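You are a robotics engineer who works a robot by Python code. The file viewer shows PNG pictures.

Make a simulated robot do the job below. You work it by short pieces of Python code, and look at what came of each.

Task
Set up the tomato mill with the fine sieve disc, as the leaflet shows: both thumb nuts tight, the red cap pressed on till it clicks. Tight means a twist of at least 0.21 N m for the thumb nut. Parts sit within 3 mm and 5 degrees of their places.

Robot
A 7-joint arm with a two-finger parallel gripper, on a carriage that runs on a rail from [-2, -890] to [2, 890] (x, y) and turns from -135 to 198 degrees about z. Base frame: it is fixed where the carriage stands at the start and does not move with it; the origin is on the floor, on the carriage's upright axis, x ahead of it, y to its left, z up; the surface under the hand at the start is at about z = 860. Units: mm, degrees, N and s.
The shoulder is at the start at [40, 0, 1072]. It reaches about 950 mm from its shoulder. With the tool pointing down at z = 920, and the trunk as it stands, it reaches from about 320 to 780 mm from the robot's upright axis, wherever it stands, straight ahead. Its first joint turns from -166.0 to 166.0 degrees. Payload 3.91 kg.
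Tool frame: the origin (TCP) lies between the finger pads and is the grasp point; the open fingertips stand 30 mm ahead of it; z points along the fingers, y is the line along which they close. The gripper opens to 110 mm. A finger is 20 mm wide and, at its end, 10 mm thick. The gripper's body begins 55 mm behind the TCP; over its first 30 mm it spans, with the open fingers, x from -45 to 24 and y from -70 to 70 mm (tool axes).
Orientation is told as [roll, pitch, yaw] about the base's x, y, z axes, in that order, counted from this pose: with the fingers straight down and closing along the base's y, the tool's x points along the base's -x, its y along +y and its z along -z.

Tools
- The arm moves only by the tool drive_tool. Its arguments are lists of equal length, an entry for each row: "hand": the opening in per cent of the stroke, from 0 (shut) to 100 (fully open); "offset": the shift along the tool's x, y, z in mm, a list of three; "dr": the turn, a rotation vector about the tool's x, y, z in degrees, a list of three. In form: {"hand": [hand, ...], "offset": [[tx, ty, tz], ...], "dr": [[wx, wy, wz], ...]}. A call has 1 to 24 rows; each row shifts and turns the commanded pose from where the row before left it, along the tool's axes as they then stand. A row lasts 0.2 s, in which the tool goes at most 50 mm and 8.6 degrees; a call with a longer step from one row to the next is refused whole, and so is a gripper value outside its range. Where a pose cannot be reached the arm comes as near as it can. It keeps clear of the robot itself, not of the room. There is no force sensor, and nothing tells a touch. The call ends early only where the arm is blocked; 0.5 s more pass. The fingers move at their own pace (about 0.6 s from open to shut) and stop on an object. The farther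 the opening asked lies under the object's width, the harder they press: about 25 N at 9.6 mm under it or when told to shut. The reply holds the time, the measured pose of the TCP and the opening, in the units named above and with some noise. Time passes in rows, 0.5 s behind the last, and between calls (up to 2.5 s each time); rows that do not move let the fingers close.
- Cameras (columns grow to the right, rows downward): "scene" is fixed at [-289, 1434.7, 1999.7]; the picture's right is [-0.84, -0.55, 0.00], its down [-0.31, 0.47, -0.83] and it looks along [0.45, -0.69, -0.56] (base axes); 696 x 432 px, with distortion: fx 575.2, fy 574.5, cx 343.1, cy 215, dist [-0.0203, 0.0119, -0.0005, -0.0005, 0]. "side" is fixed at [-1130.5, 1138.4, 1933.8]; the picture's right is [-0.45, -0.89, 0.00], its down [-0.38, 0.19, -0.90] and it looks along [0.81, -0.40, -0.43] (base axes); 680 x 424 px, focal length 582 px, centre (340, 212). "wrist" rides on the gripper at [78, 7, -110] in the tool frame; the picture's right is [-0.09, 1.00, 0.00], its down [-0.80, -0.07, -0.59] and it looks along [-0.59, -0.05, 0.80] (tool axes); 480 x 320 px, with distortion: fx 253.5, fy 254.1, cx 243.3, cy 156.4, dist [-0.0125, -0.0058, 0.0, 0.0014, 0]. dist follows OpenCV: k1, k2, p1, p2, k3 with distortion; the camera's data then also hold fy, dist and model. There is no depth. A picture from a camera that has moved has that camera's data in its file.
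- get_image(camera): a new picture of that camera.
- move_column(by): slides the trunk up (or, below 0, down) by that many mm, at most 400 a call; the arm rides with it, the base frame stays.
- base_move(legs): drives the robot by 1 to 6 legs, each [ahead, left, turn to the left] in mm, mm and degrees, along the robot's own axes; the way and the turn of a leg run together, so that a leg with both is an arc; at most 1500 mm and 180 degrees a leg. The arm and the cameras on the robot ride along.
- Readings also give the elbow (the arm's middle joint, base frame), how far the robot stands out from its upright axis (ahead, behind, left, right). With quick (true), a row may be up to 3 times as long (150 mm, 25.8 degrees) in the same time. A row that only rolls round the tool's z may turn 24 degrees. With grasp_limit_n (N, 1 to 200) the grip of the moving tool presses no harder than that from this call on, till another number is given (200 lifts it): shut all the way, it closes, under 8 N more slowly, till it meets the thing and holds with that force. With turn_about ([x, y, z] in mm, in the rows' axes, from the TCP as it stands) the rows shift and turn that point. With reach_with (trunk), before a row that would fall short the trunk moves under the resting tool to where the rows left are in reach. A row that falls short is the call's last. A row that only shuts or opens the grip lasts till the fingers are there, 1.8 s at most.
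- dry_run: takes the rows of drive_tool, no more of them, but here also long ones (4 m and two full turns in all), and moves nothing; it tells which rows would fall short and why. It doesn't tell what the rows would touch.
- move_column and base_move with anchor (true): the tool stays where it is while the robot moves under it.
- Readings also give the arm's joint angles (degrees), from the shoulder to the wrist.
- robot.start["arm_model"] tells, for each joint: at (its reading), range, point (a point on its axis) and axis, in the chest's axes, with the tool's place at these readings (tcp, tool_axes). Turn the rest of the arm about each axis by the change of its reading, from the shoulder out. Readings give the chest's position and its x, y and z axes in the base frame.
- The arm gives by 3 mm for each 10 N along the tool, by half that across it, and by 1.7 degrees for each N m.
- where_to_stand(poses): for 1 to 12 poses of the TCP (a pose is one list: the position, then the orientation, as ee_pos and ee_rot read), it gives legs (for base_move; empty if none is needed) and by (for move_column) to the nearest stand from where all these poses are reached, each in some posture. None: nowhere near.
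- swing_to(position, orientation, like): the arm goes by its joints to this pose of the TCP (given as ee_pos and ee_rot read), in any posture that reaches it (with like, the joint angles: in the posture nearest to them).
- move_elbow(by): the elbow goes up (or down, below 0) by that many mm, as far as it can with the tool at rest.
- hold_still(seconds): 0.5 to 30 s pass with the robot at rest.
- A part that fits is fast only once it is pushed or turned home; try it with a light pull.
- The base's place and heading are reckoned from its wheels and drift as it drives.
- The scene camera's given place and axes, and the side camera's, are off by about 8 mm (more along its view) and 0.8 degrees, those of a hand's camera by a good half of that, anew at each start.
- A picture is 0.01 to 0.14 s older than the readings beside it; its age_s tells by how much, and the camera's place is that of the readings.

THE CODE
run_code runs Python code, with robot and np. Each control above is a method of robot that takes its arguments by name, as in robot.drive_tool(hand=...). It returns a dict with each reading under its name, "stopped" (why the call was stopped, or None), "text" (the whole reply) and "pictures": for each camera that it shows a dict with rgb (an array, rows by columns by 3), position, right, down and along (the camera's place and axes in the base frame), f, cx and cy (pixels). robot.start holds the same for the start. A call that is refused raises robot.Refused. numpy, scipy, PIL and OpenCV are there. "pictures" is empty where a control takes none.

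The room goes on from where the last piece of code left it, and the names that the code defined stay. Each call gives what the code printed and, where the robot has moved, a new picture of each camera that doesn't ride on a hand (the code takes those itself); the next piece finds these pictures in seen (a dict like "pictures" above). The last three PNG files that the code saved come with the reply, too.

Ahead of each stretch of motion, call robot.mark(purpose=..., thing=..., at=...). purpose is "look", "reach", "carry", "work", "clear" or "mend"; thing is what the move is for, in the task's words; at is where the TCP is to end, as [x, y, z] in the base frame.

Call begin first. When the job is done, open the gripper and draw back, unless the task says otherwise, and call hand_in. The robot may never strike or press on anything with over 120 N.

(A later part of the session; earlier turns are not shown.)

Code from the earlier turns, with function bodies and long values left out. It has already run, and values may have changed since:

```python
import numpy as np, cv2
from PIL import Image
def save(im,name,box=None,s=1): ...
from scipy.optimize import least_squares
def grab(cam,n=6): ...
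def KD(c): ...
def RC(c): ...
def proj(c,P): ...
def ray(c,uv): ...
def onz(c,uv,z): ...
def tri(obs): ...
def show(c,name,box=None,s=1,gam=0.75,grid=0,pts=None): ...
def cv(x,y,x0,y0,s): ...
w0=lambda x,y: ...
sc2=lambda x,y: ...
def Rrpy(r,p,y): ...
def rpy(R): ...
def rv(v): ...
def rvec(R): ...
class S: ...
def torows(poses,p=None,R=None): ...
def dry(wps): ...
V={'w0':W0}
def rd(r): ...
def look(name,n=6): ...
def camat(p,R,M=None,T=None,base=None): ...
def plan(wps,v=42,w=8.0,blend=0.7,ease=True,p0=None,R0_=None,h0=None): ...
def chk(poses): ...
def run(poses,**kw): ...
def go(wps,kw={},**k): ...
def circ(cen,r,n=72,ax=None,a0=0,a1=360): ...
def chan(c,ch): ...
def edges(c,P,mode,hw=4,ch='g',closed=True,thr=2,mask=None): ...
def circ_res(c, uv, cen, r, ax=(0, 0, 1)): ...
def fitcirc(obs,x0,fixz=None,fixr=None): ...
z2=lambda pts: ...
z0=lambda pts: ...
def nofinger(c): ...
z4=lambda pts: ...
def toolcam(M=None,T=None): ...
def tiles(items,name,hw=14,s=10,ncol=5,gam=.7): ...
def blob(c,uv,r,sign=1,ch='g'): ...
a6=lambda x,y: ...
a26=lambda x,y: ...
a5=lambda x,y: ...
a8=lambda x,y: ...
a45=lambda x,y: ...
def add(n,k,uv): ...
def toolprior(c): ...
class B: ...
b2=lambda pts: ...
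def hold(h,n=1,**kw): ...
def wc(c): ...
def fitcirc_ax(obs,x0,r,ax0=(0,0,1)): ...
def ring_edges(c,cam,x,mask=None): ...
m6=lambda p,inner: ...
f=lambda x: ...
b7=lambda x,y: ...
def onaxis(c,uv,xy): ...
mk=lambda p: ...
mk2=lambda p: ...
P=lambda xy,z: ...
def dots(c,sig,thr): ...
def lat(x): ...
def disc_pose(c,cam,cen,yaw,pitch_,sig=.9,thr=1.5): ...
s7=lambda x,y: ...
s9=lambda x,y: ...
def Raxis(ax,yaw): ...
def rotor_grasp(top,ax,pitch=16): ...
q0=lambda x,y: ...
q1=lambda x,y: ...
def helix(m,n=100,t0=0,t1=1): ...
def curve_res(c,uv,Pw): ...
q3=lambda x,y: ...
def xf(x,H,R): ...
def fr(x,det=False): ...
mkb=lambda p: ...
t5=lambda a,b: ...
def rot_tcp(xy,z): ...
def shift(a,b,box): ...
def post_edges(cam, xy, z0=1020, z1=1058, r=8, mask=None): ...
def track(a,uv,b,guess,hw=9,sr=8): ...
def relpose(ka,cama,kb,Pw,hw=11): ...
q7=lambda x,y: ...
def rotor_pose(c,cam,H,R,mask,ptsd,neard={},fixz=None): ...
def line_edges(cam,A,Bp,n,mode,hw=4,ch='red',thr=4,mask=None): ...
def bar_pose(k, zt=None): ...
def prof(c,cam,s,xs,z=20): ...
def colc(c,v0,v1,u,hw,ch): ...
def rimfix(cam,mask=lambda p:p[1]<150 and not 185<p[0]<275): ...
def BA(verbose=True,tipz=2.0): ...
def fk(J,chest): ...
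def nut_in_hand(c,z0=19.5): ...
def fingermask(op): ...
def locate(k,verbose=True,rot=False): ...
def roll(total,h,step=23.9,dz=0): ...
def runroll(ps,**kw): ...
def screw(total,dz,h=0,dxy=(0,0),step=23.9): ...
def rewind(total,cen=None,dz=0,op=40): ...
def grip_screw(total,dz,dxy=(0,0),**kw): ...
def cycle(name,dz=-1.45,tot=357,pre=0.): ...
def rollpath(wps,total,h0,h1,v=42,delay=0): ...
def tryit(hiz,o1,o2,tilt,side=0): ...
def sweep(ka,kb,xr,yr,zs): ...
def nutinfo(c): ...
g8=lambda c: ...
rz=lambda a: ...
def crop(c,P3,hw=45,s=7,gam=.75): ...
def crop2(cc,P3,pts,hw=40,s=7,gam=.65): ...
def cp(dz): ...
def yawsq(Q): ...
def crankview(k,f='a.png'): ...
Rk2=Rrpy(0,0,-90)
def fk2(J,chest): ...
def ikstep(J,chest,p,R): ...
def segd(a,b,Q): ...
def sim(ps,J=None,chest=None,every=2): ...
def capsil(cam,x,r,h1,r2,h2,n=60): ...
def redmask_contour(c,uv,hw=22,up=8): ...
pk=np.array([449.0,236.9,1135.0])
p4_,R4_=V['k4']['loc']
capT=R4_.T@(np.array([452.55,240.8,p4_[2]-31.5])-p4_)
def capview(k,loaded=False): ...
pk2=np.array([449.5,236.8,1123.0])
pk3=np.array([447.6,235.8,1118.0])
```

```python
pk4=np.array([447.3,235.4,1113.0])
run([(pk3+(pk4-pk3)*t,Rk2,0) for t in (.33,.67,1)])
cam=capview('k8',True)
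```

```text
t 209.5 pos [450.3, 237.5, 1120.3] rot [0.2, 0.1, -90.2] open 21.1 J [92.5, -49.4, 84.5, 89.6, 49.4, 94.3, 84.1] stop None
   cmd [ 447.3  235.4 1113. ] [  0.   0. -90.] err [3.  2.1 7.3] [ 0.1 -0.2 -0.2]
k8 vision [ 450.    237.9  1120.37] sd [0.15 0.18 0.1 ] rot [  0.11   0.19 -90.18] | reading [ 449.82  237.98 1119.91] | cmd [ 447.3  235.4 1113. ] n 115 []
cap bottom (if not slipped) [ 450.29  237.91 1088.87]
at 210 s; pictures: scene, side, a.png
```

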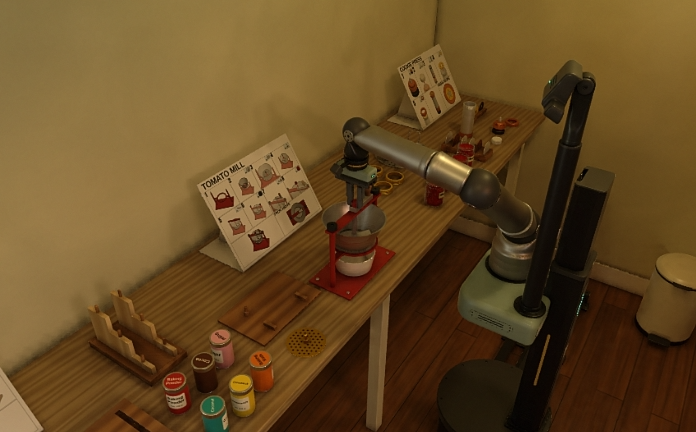

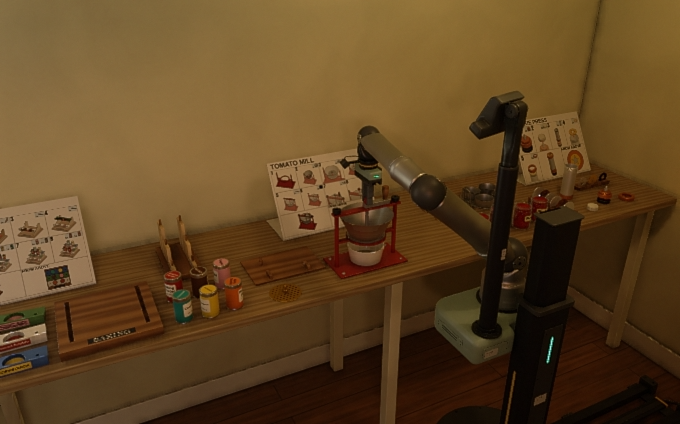

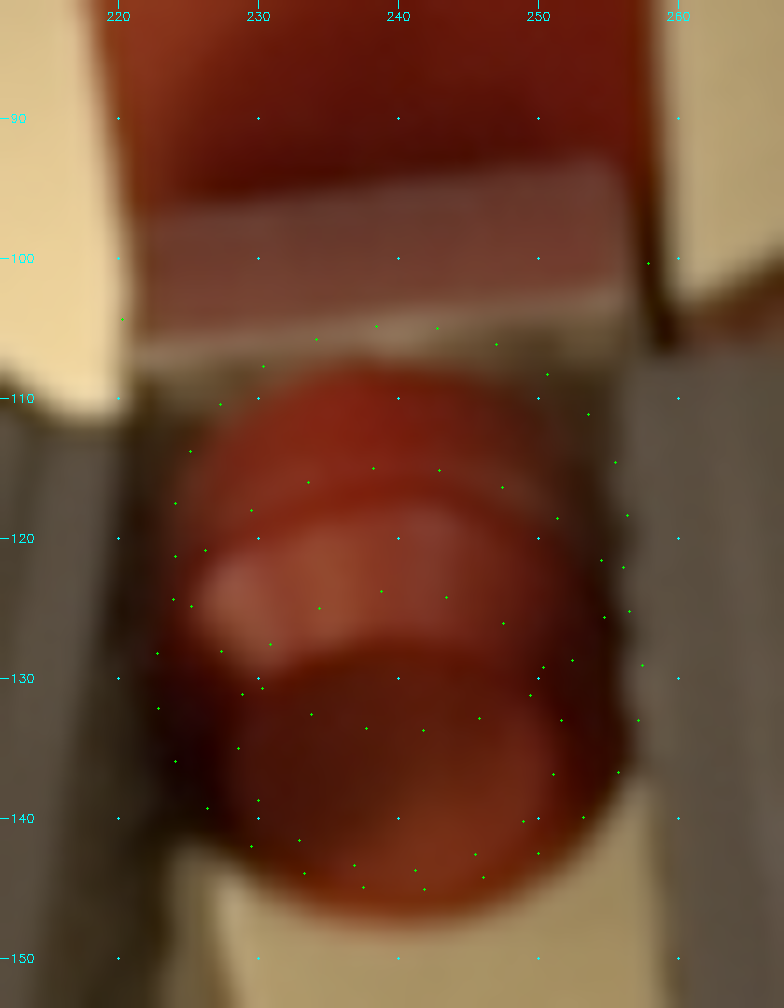

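```python
robot.mark(purpose='work',thing='red cap',at=[450.5,238.5,1124.0])
pk5=np.array([449.6,236.6,1124.5])
run([(pk4+(pk5-pk4)*t,Rk2,0) for t in (.3,.6,.85,1)])
cam=capview('k9',True)
def vprof(c,u0=236,u1=243):
    return c['rgbf'][80:155,u0:u1].mean(1)
import matplotlib; matplotlib.use('Agg'); import matplotlib.pyplot as plt
```

```text
t 210.6 pos [452.2, 238.5, 1123.8] rot [-0.3, -0.1, -89.9] open 20.7 J [93.0, -49.2, 84.9, 88.5, 49.0, 95.1, 84.4] stop None
   cmd [ 449.6  236.6 1124.5] [  0.   0. -90.] err [ 2.6  1.9 -0.7] [-0.1  0.3  0.1]
k9 vision [ 451.25  239.38 1123.74] sd [0.16 0.19 0.1 ] rot [ -0.36  -0.04 -89.91] | reading [ 451.55  239.17 1123.46] | cmd [ 449.6  236.6 1124.5] n 114 []
cap bottom (if not slipped) [ 451.28  239.27 1092.24]
Traceback (most recent call last):
  File "code125", line 7, in <module>
    import matplotlib; matplotlib.use('Agg'); import matplotlib.pyplot as plt
    ^^^^^^^^^^^^^^^^^
ModuleNotFoundError: No module named 'matplotlib'
at 211 s; pictures: scene, side, a.png
```

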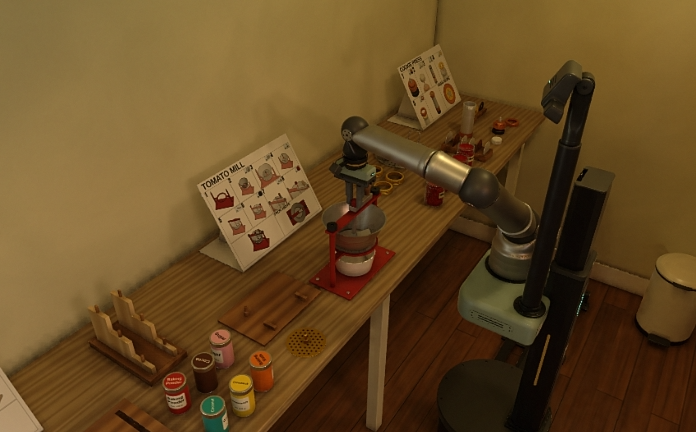

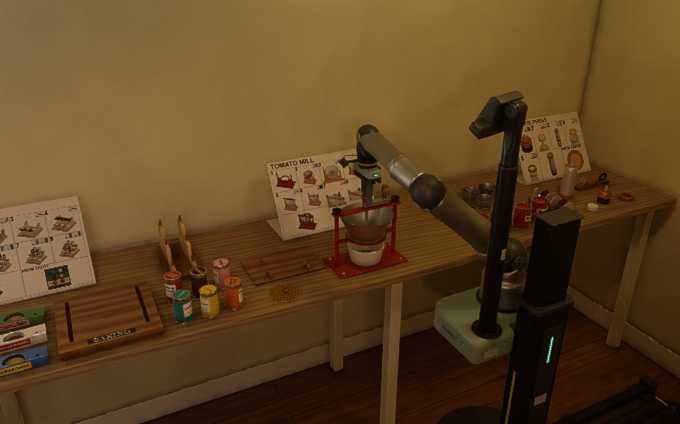

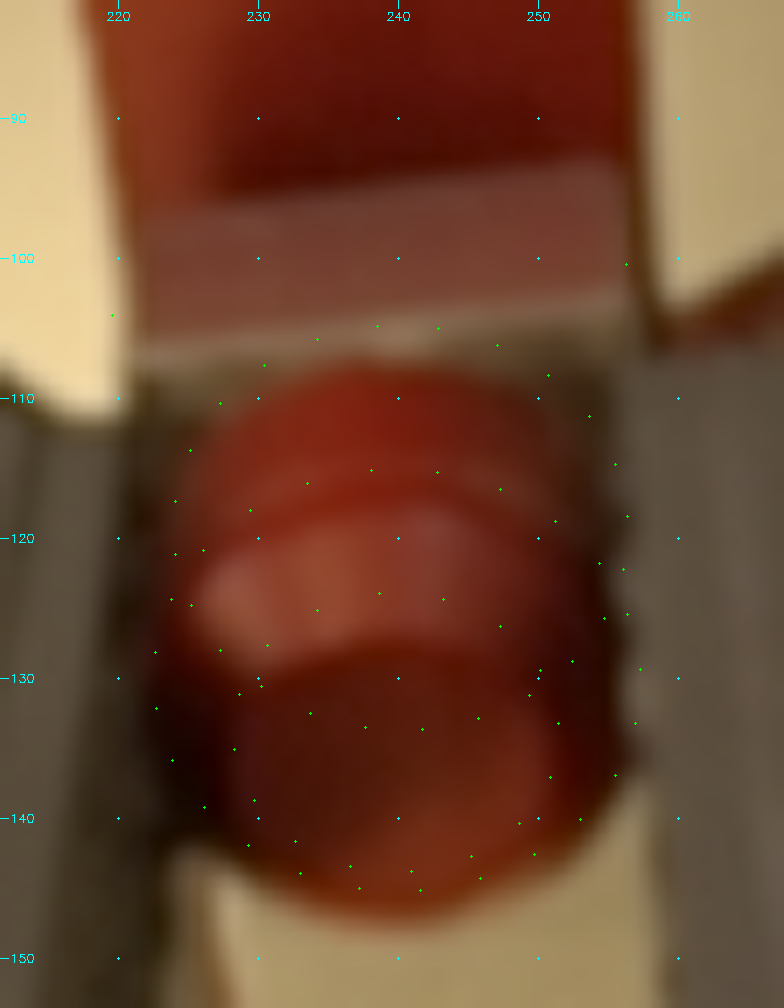

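```python
sd9=grab('side',10); sc9=grab('scene',10)
def vedge(c,u,v0,v1,chn,sign):
    im=c['rgbf']; pr=im[v0:v1,u-2:u+3].mean(1); s=pr@np.array(chn,float)
    from scipy.interpolate import CubicSpline
    x=np.linspace(0,len(s)-1,400); d=CubicSpline(np.arange(len(s)),s)(x,1)*sign
    return v0+x[np.argmax(d)]
for k in ['k5','k6','k7','k8','k9']:
    c=V[k]; p,R=c['loc']; cam=camat(p,R,B.M,B.T,c)
    off={'k5':-8}.get(k,0)
    ce=np.mean([vedge(c,u,98+off,108+off,(0,1,0),1) for u in (228,233,246,250)])
    cb=np.mean([vedge(c,u,88+off,99+off,(0,1,0),1) for u in (233,239,246)])
    far=vedge(c,241,140,152,(0,1,0),1)
    # knob stem front edge
    st=vedge(c,250,170,186,(0,1,0),-1)
    print(k,'tcp',p.round(2),'crank edge %.2f lower edge %.2f cap far %.2f stem %.2f'%(ce,cb,far,st),'| end y if z=1089.5: %.2f'%onz(cam,(239.2,ce),1089.5)[1],'stem y %.2f'%onz(cam,(250,st),1089.5)[1])
a=crop(V['k8']|camat(*V['k8']['loc'],B.M,B.T,V['k8']),[451,239,1050],90,3); b=crop(V['k9']|camat(*V['k9']['loc'],B.M,B.T,V['k9']),[451,239,1050],90,3)
Image.fromarray(np.hstack([a,b])).save('a.png')
```

```text
k5 tcp [ 450.14  239.08 1134.73] crank edge 94.57 lower edge 86.63 cap far 145.13 stem 178.98 | end y if z=1089.5: 250.74 stem y 174.44
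k6 tcp [ 451.62  239.5  1124.58] crank edge 102.07 lower edge 93.16 cap far 145.13 stem 185.00 | end y if z=1089.5: 250.33 stem y 177.40
k7 tcp [ 450.    238.54 1123.51] crank edge 102.34 lower edge 93.46 cap far 145.07 stem 185.00 | end y if z=1089.5: 249.77 stem y 177.75
k8 tcp [ 450.    237.9  1120.37] crank edge 103.80 lower edge 94.68 cap far 147.80 stem 185.00 | end y if z=1089.5: 249.52 stem y 179.92
k9 tcp [ 451.25  239.38 1123.74] crank edge 103.91 lower edge 94.65 cap far 147.86 stem 185.00 | end y if z=1089.5: 249.30 stem y 177.97
at 211 s; pictures: a.png
```

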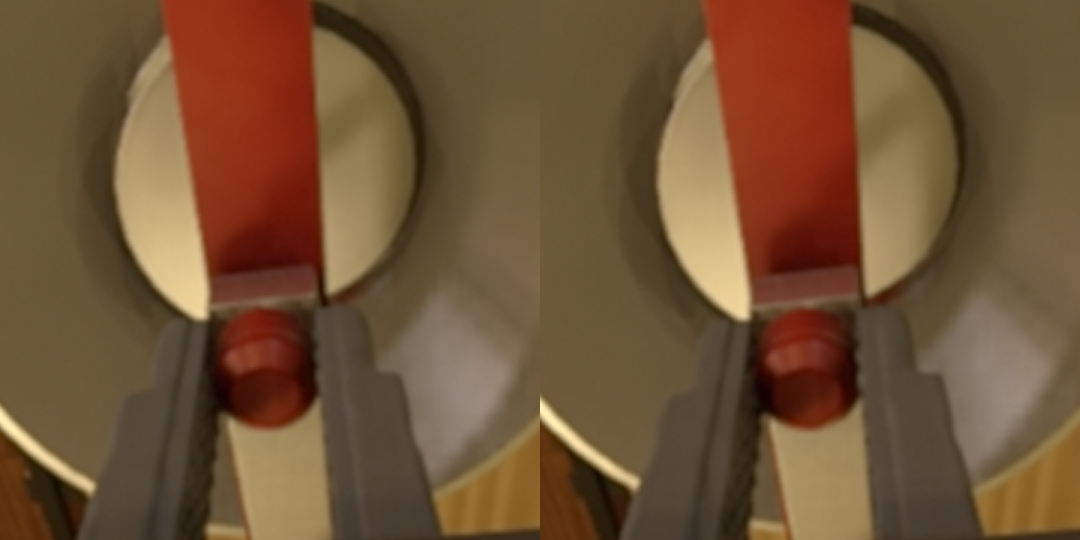

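```python
robot.mark(purpose='work',thing='red cap',at=[450.6,238.8,1120.5])
pk6=np.array([449.0,236.5,1118.5])
run([(pk5+(pk6-pk5)*t,Rk2,0) for t in (.4,.8,1)])
cam=capview('k10',True)
sd10=grab('side',10); sc10=grab('scene',10)
def ecc(a,b,uv,hw,hh):
    u,v=int(round(uv[0])),int(round(uv[1]))
    A=a['rgbf'][v-hh:v+hh+1,u-hw:u+hw+1].astype(np.float32); Bf=b['rgbf'].astype(np.float32)
    def f(x):
        M=np.float32([[1,0,u-hw+x[0]],[0,1,v-hh+x[1]]]); from scipy.ndimage import map_coordinates
        yy,xx=np.mgrid[0:2*hh+1,0:2*hw+1]
        W=np.stack([map_coordinates(Bf[v-hh-6:v+hh+7,u-hw-6:u+hw+7,i],[yy+6+x[1],xx+6+x[0]],order=3) for i in range(3)],-1)
        return (W*x[2]-A).ravel()
    return least_squares(f,[0,0,1.],diff_step=None,x_scale=[1,1,.1]).x
for nm,cal,a,b in (('side',B.cam['SD'],sd10,sd9),('scene',B.cam['SC'],sc10,sc9)):
    for what,Pq,hw,hh in (('knob top',[452.5,169,1137],5,5),('left nut',[451,354,1085],6,6),('crank bar',[451,205,1086],4,4)):
        uv=proj(cal,Pq)[0]; pxmm=(proj(cal,np.array(Pq)+[0,0,1])[0]-uv)
        x=ecc(a,b,uv,hw,hh); print(nm,what,uv,'shift px',x[:2].round(2),'=> rise mm %.1f'%(x[1]/pxmm[1]))
ims=[crop(B.cam['SD']|{'rgbf':s['rgbf']},[451,205,1110],25,10) for s in(sd9,sd10)]
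Image.fromarray(np.hstack(ims)).save('b.png')
c=V['k10']; print([round(np.mean([vedge(c,u,98,108,(0,1,0),1) for u in (228,233,246,250)]),2),vedge(c,241,140,152,(0,1,0),1)])
```

```text
t 211.5 pos [451.2, 237.8, 1120.6] rot [-0.2, -0.1, -89.9] open 20.7 J [93.0, -49.4, 85.0, 88.9, 49.2, 94.7, 84.2] stop None
   cmd [ 449.   236.5 1118.5] [  0.   0. -90.] err [2.2 1.3 2.1] [-0.1  0.2  0.1]
k10 vision [ 451.03  239.32 1120.4 ] sd [0.15 0.18 0.1 ] rot [ -0.23   0.02 -89.96] | reading [ 450.85  238.47 1120.48] | cmd [ 449.   236.5 1118.5] n 116 []
cap bottom (if not slipped) [ 451.13  239.24 1088.9 ]
side knob top [384.31 186.42] shift px [-0.02 -0.66] => rise mm 2.5
side left nut [336.48 210.44] shift px [0. 0.] => rise mm -0.0
side crank bar [375.04 201.92] shift px [-0.04 -0.7 ] => rise mm 2.7
scene knob top [367.08 181.47] shift px [ 0.15 -0.8 ] => rise mm 2.7
scene left nut [332.   226.13] shift px [-0. -0.] => rise mm 0.0
scene crank bar [360.6 201.7] shift px [ 1.06 -1.86] => rise mm 6.5
[np.float64(103.88), np.float64(147.85714285714286)]
at 212 s; pictures: scene, side, a.png, b.png
```

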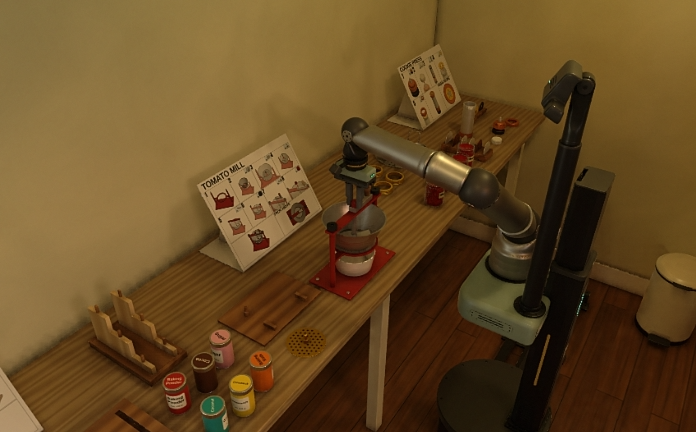

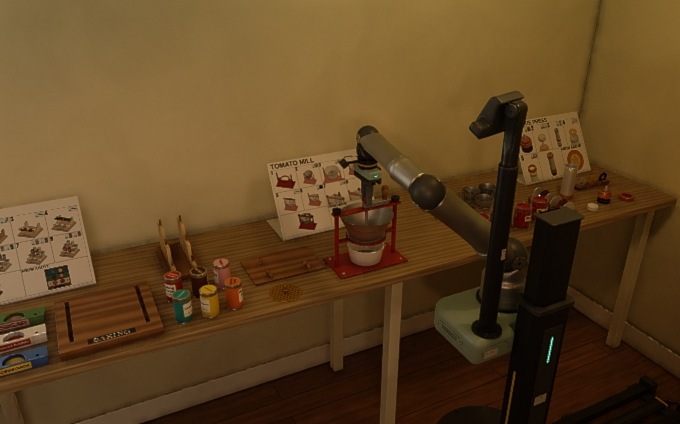

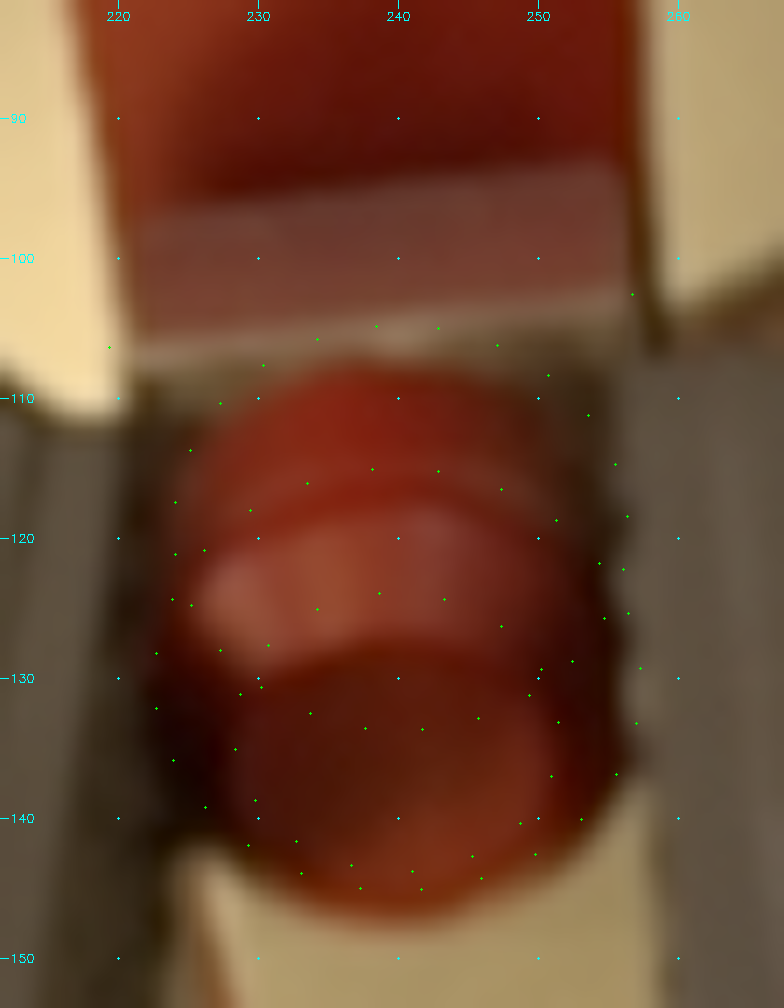

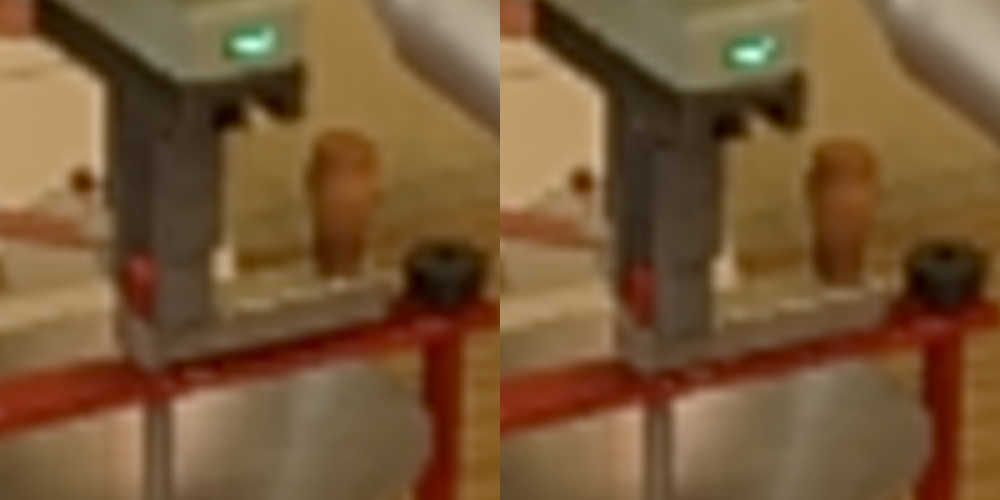

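```python
robot.mark(purpose='clear',thing='red cap',at=[425,225,1240])
pk7=np.array([449.4,236.9,1120.4])
ps=[(pk7,Rk2,45)]*2+plan([(P(pk7[:2],1145),Rk2,50,20),((449,236,1195),Rk2,70),((425,225,1240),Rk2,80)],p0=pk7,h0=45,blend=0.6)
sim(ps,every=20)
if chk(ps): run(ps)
look('f0',8); locate('f0'); show(V['f0'],'a.png',(0,0,480,320),2.6)
sdF=grab('side',12); scF=grab('scene',12)
ims=[crop(B.cam['SD']|{'rgbf':sdF['rgbf']},[451,239,1000],60,6,gam=.7),crop(B.cam['SC']|{'rgbf':scF['rgbf']},[451,239,1000],60,6,gam=.7)]
Image.fromarray(np.hstack(ims)).save('b.png')
```

```text
[ 449.  237. 1120.] [ 93. -49.  85.  90.  49.  94.  84.] elbow [  91.  246. 1274.] d upper 329 fore 195
[ 425.  225. 1240.] [ 93. -42.  79.  76.  43. 108.  88.] elbow [  89.  209. 1311.] d upper 346 fore 302
7 rows, max step [34.8  0. ] every row is in reach
t 213.4 pos [428.4, 227.0, 1241.6] rot [-0.1, 0.0, -90.0] open 87.6 J [92.7, -38.4, 83.8, 74.9, 39.8, 105.7, 91.8] stop None
   cmd [ 425.  225. 1240.] [  0.   0. -90.] err [3.4 2.  1.6] [-0.   0.1 -0. ]
f0 vision [ 427.5   228.21 1242.33] sd [0.32 0.39 0.27] rot [ -0.14  -0.   -89.98] | reading [ 426.85  226.58 1241.06] | cmd [ 425.  225. 1240.] n 112 []
at 213 s; pictures: scene, side, a.png, b.png
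```

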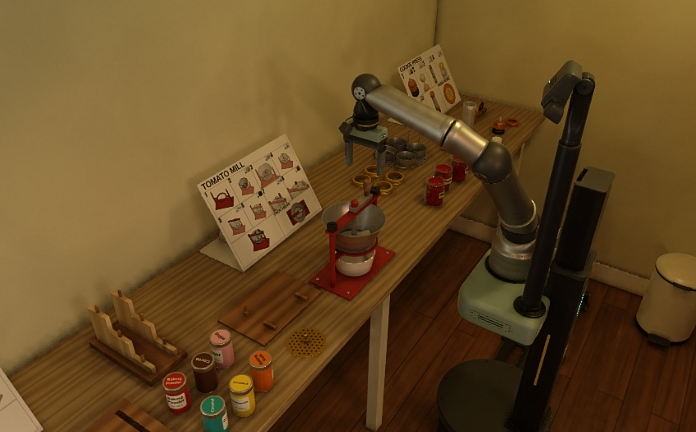

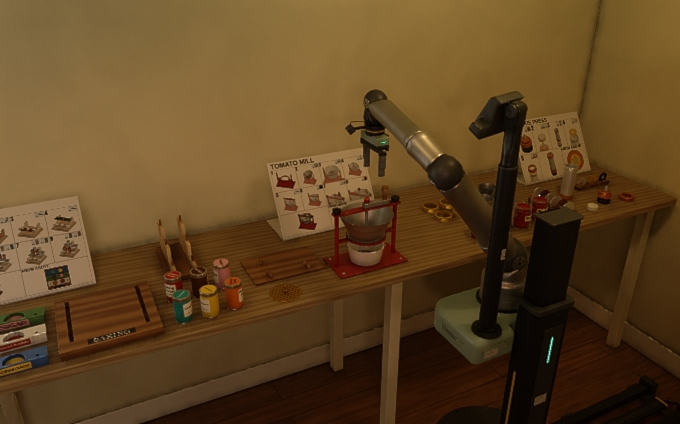

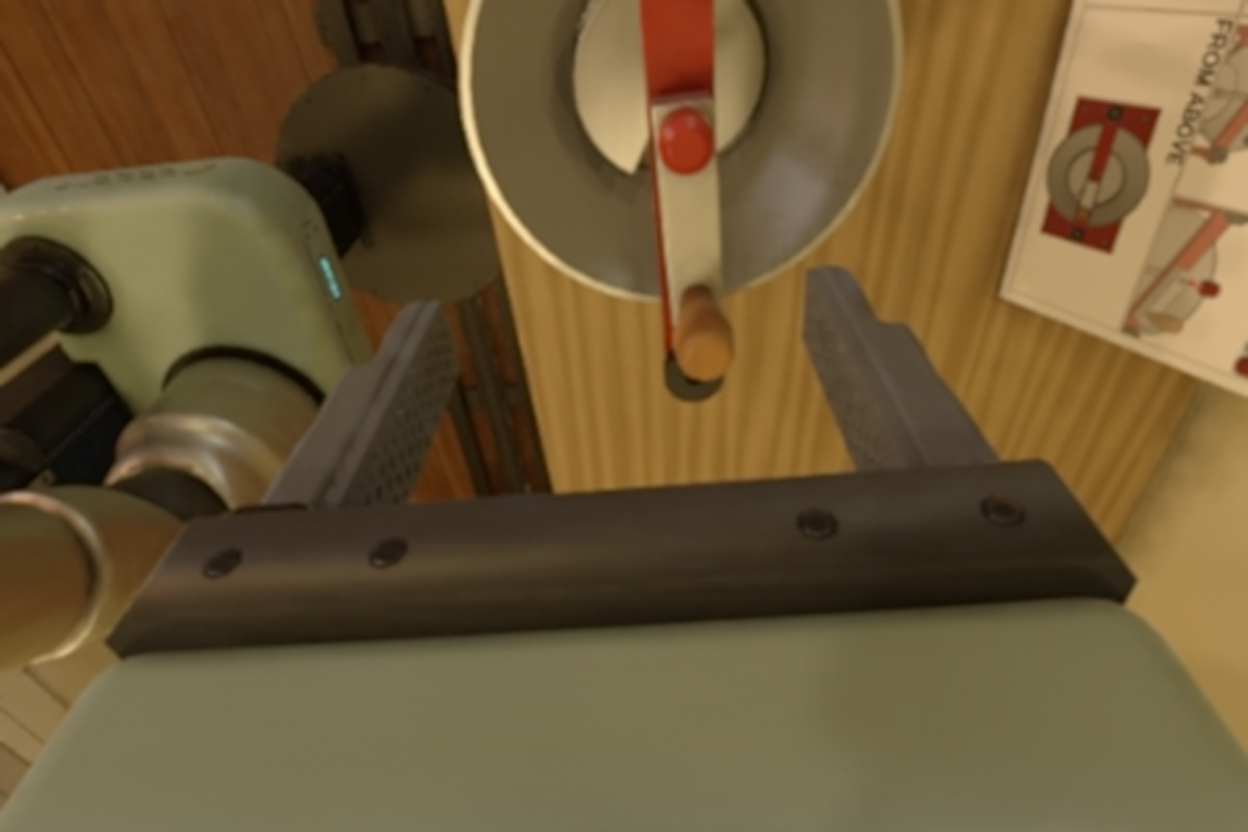

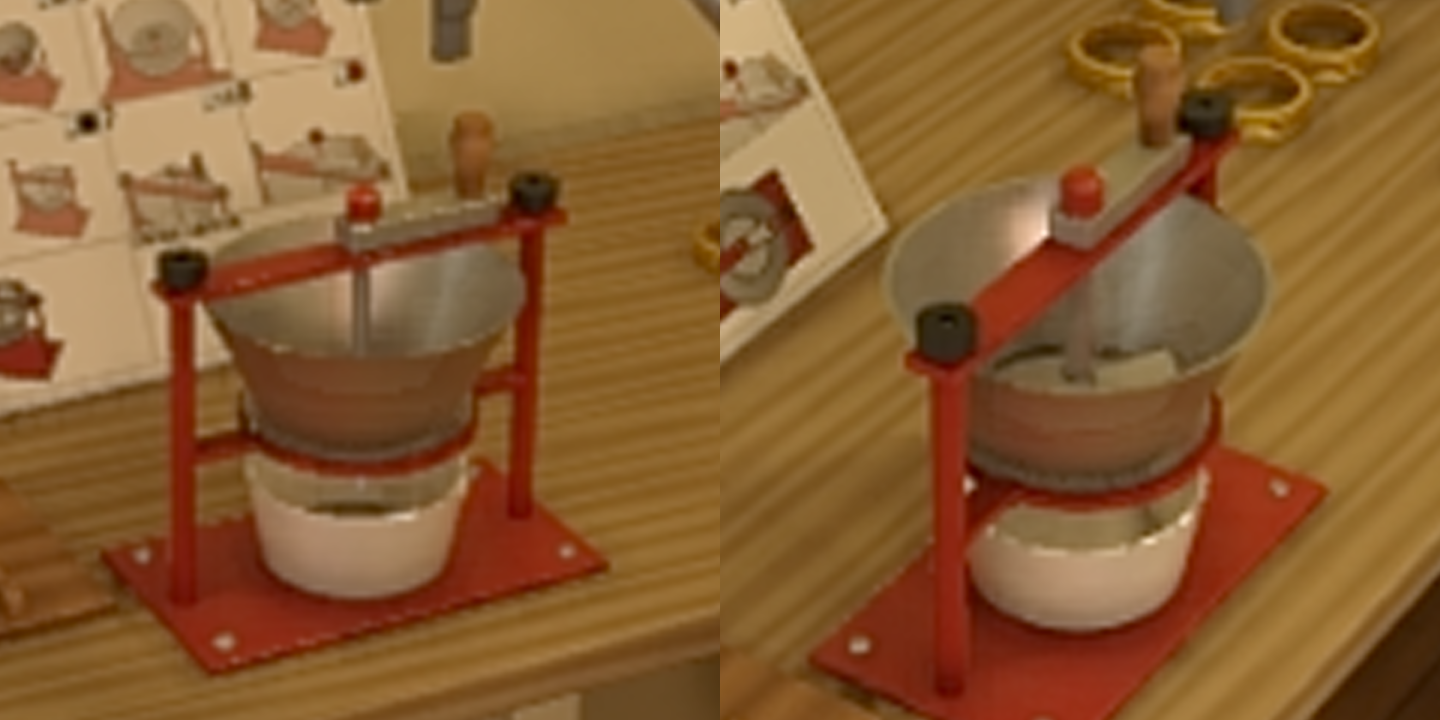

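```python
for nm,cal,a,b in (('side',B.cam['SD'],sd10,sdF),('scene',B.cam['SC'],sc10,scF)):
    for what,Pq,hw,hh in (('knob top',[452.5,169,1137],4,4),('left nut',[451,354,1085],6,6),('right nut',[451,124.5,1085],4,4)):
        uv=proj(cal,Pq)[0]; pxmm=(proj(cal,np.array(Pq)+[0,0,1])[0]-uv); x=ecc(a,b,uv,hw,hh); print(nm,what,'shift px',x[:2].round(2),'rise mm %.1f'%(x[1]/pxmm[1]))
cf=camat(*V['f0']['loc'],B.M,B.T,V['f0'])
b=np.array([450.8,238.9,1092.0])
Q=np.vstack([circ(b,10.7,24),circ(b+[0,0,14],10.7,24),circ(b+[0,0,18],7,16)])
i1=crop2(cf,b+[0,0,9],[((0,255,0),Q)],20,14,gam=.8)
i2=crop2(B.cam['SD']|{'rgbf':sdF['rgbf']},b+[0,0,9],[((0,255,0),Q[::3])],10,28,gam=.8)
Image.fromarray(np.hstack([i1,i2])).save('a.png')
o=[]
for k,F in(('SC',scF),('SD',sdF)):
    A=B.cam[k]['rgbf']; D=np.abs(cv2.GaussianBlur(A.astype(np.float32),(0,0),.8)-cv2.GaussianBlur(F['rgbf'].astype(np.float32),(0,0),.8)).max(2)
    im=np.clip(F['rgbf']*1.2,0,255).astype(np.uint8); im[D>22]=(0,255,255); o.append(cv2.resize(im,(1044,648)))
Image.fromarray(np.vstack(o)).save('b.png')
```

```text
side knob top shift px [ 0.01 -0.01] rise mm 0.0
side left nut shift px [-0.01  0.01] rise mm -0.0
side right nut shift px [0.01 0.  ] rise mm -0.0
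scene knob top shift px [0.2  1.56] rise mm -5.3
scene left nut shift px [-0.02  0.01] rise mm -0.0
scene right nut shift px [ 0.05 -0.02] rise mm 0.1
at 213 s; pictures: a.png, b.png
```

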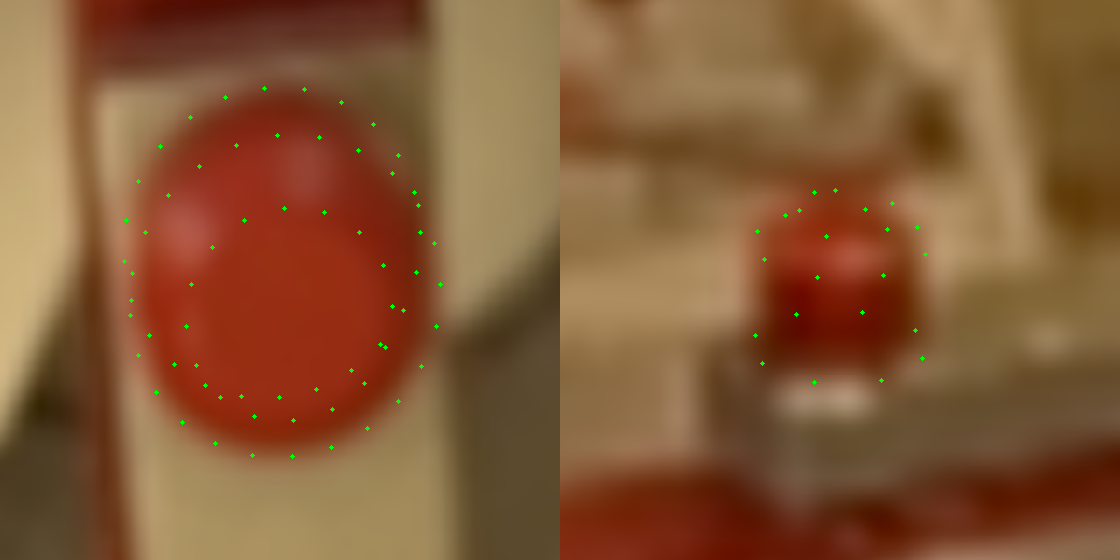

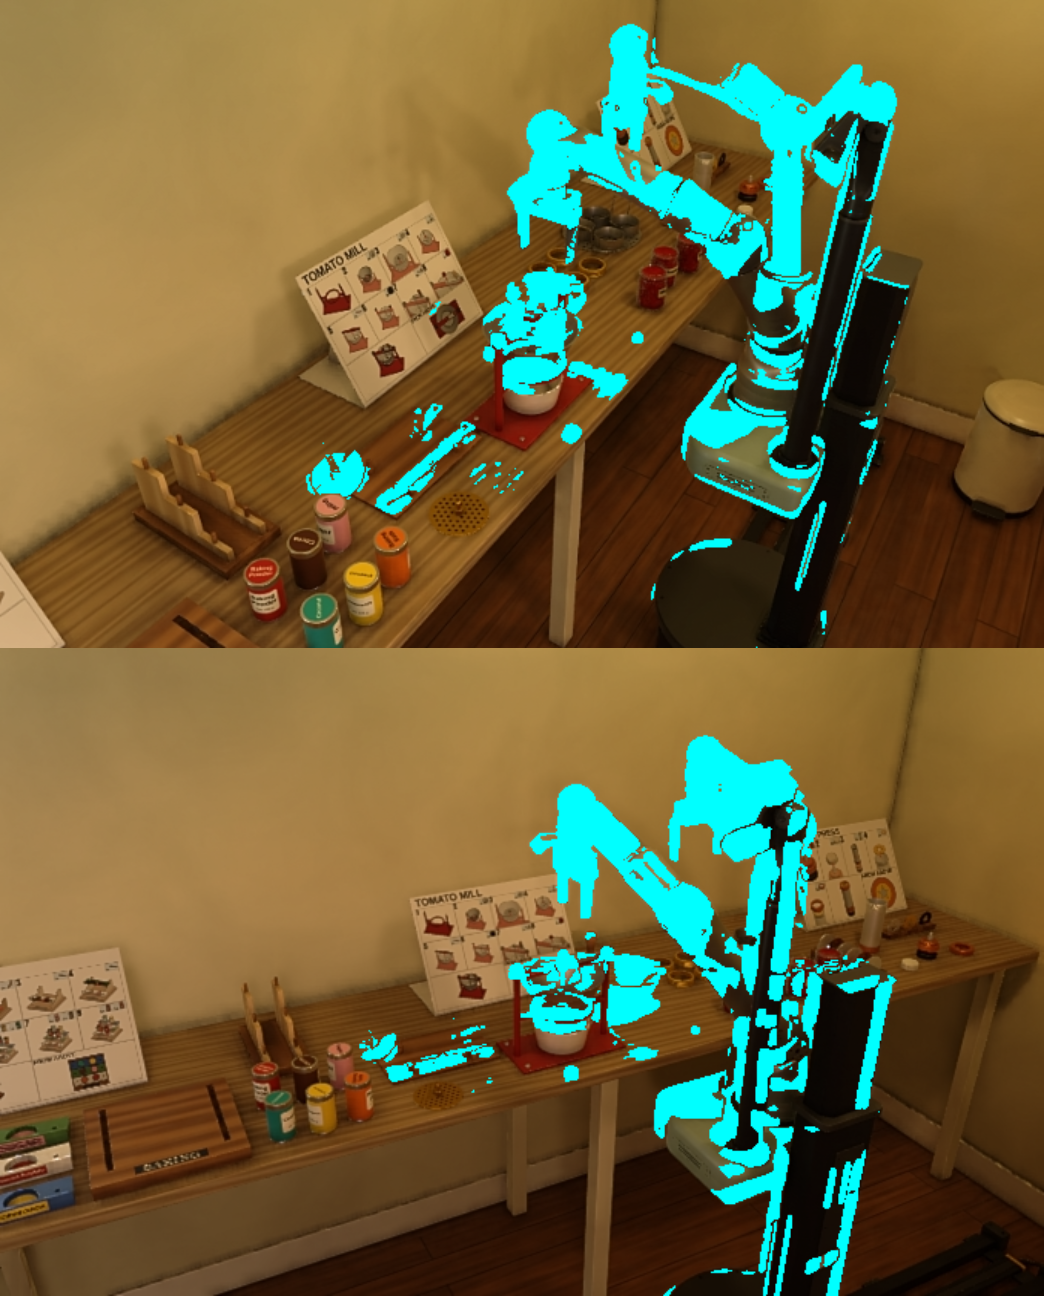

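```python
o=[]
for k,F in(('SC',scF),('SD',sdF)):
    o.append(np.hstack([crop(B.cam[k],[420,60,880],50,6,gam=.7),crop(B.cam[k]|{'rgbf':F['rgbf']},[420,60,880],50,6,gam=.7)]))
Image.fromarray(np.vstack(o)).save('a.png')
print(onz(B.cam['SC'],(600/1.5,380/1.5),865),onz(B.cam['SD'],(640*680/1044,(1053-648)*424/648),865))
```

```text
[360.98 100.04 865.  ] [334.52  93.64 865.  ]
at 213 s; pictures: a.png
```

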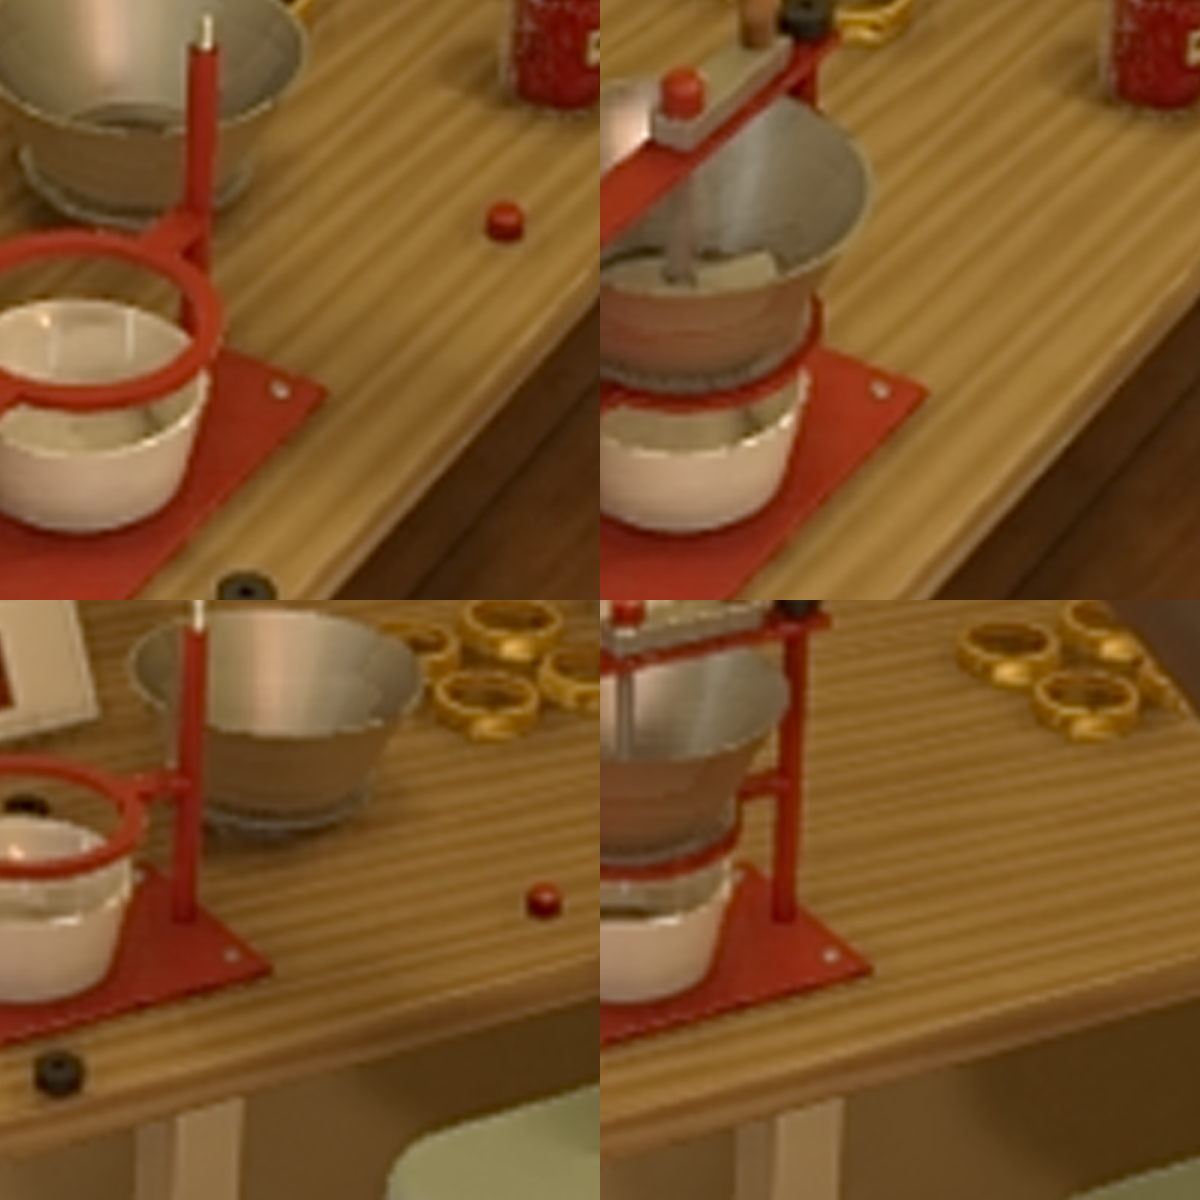

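Request:
hand_in()

```text
Handed in.
```

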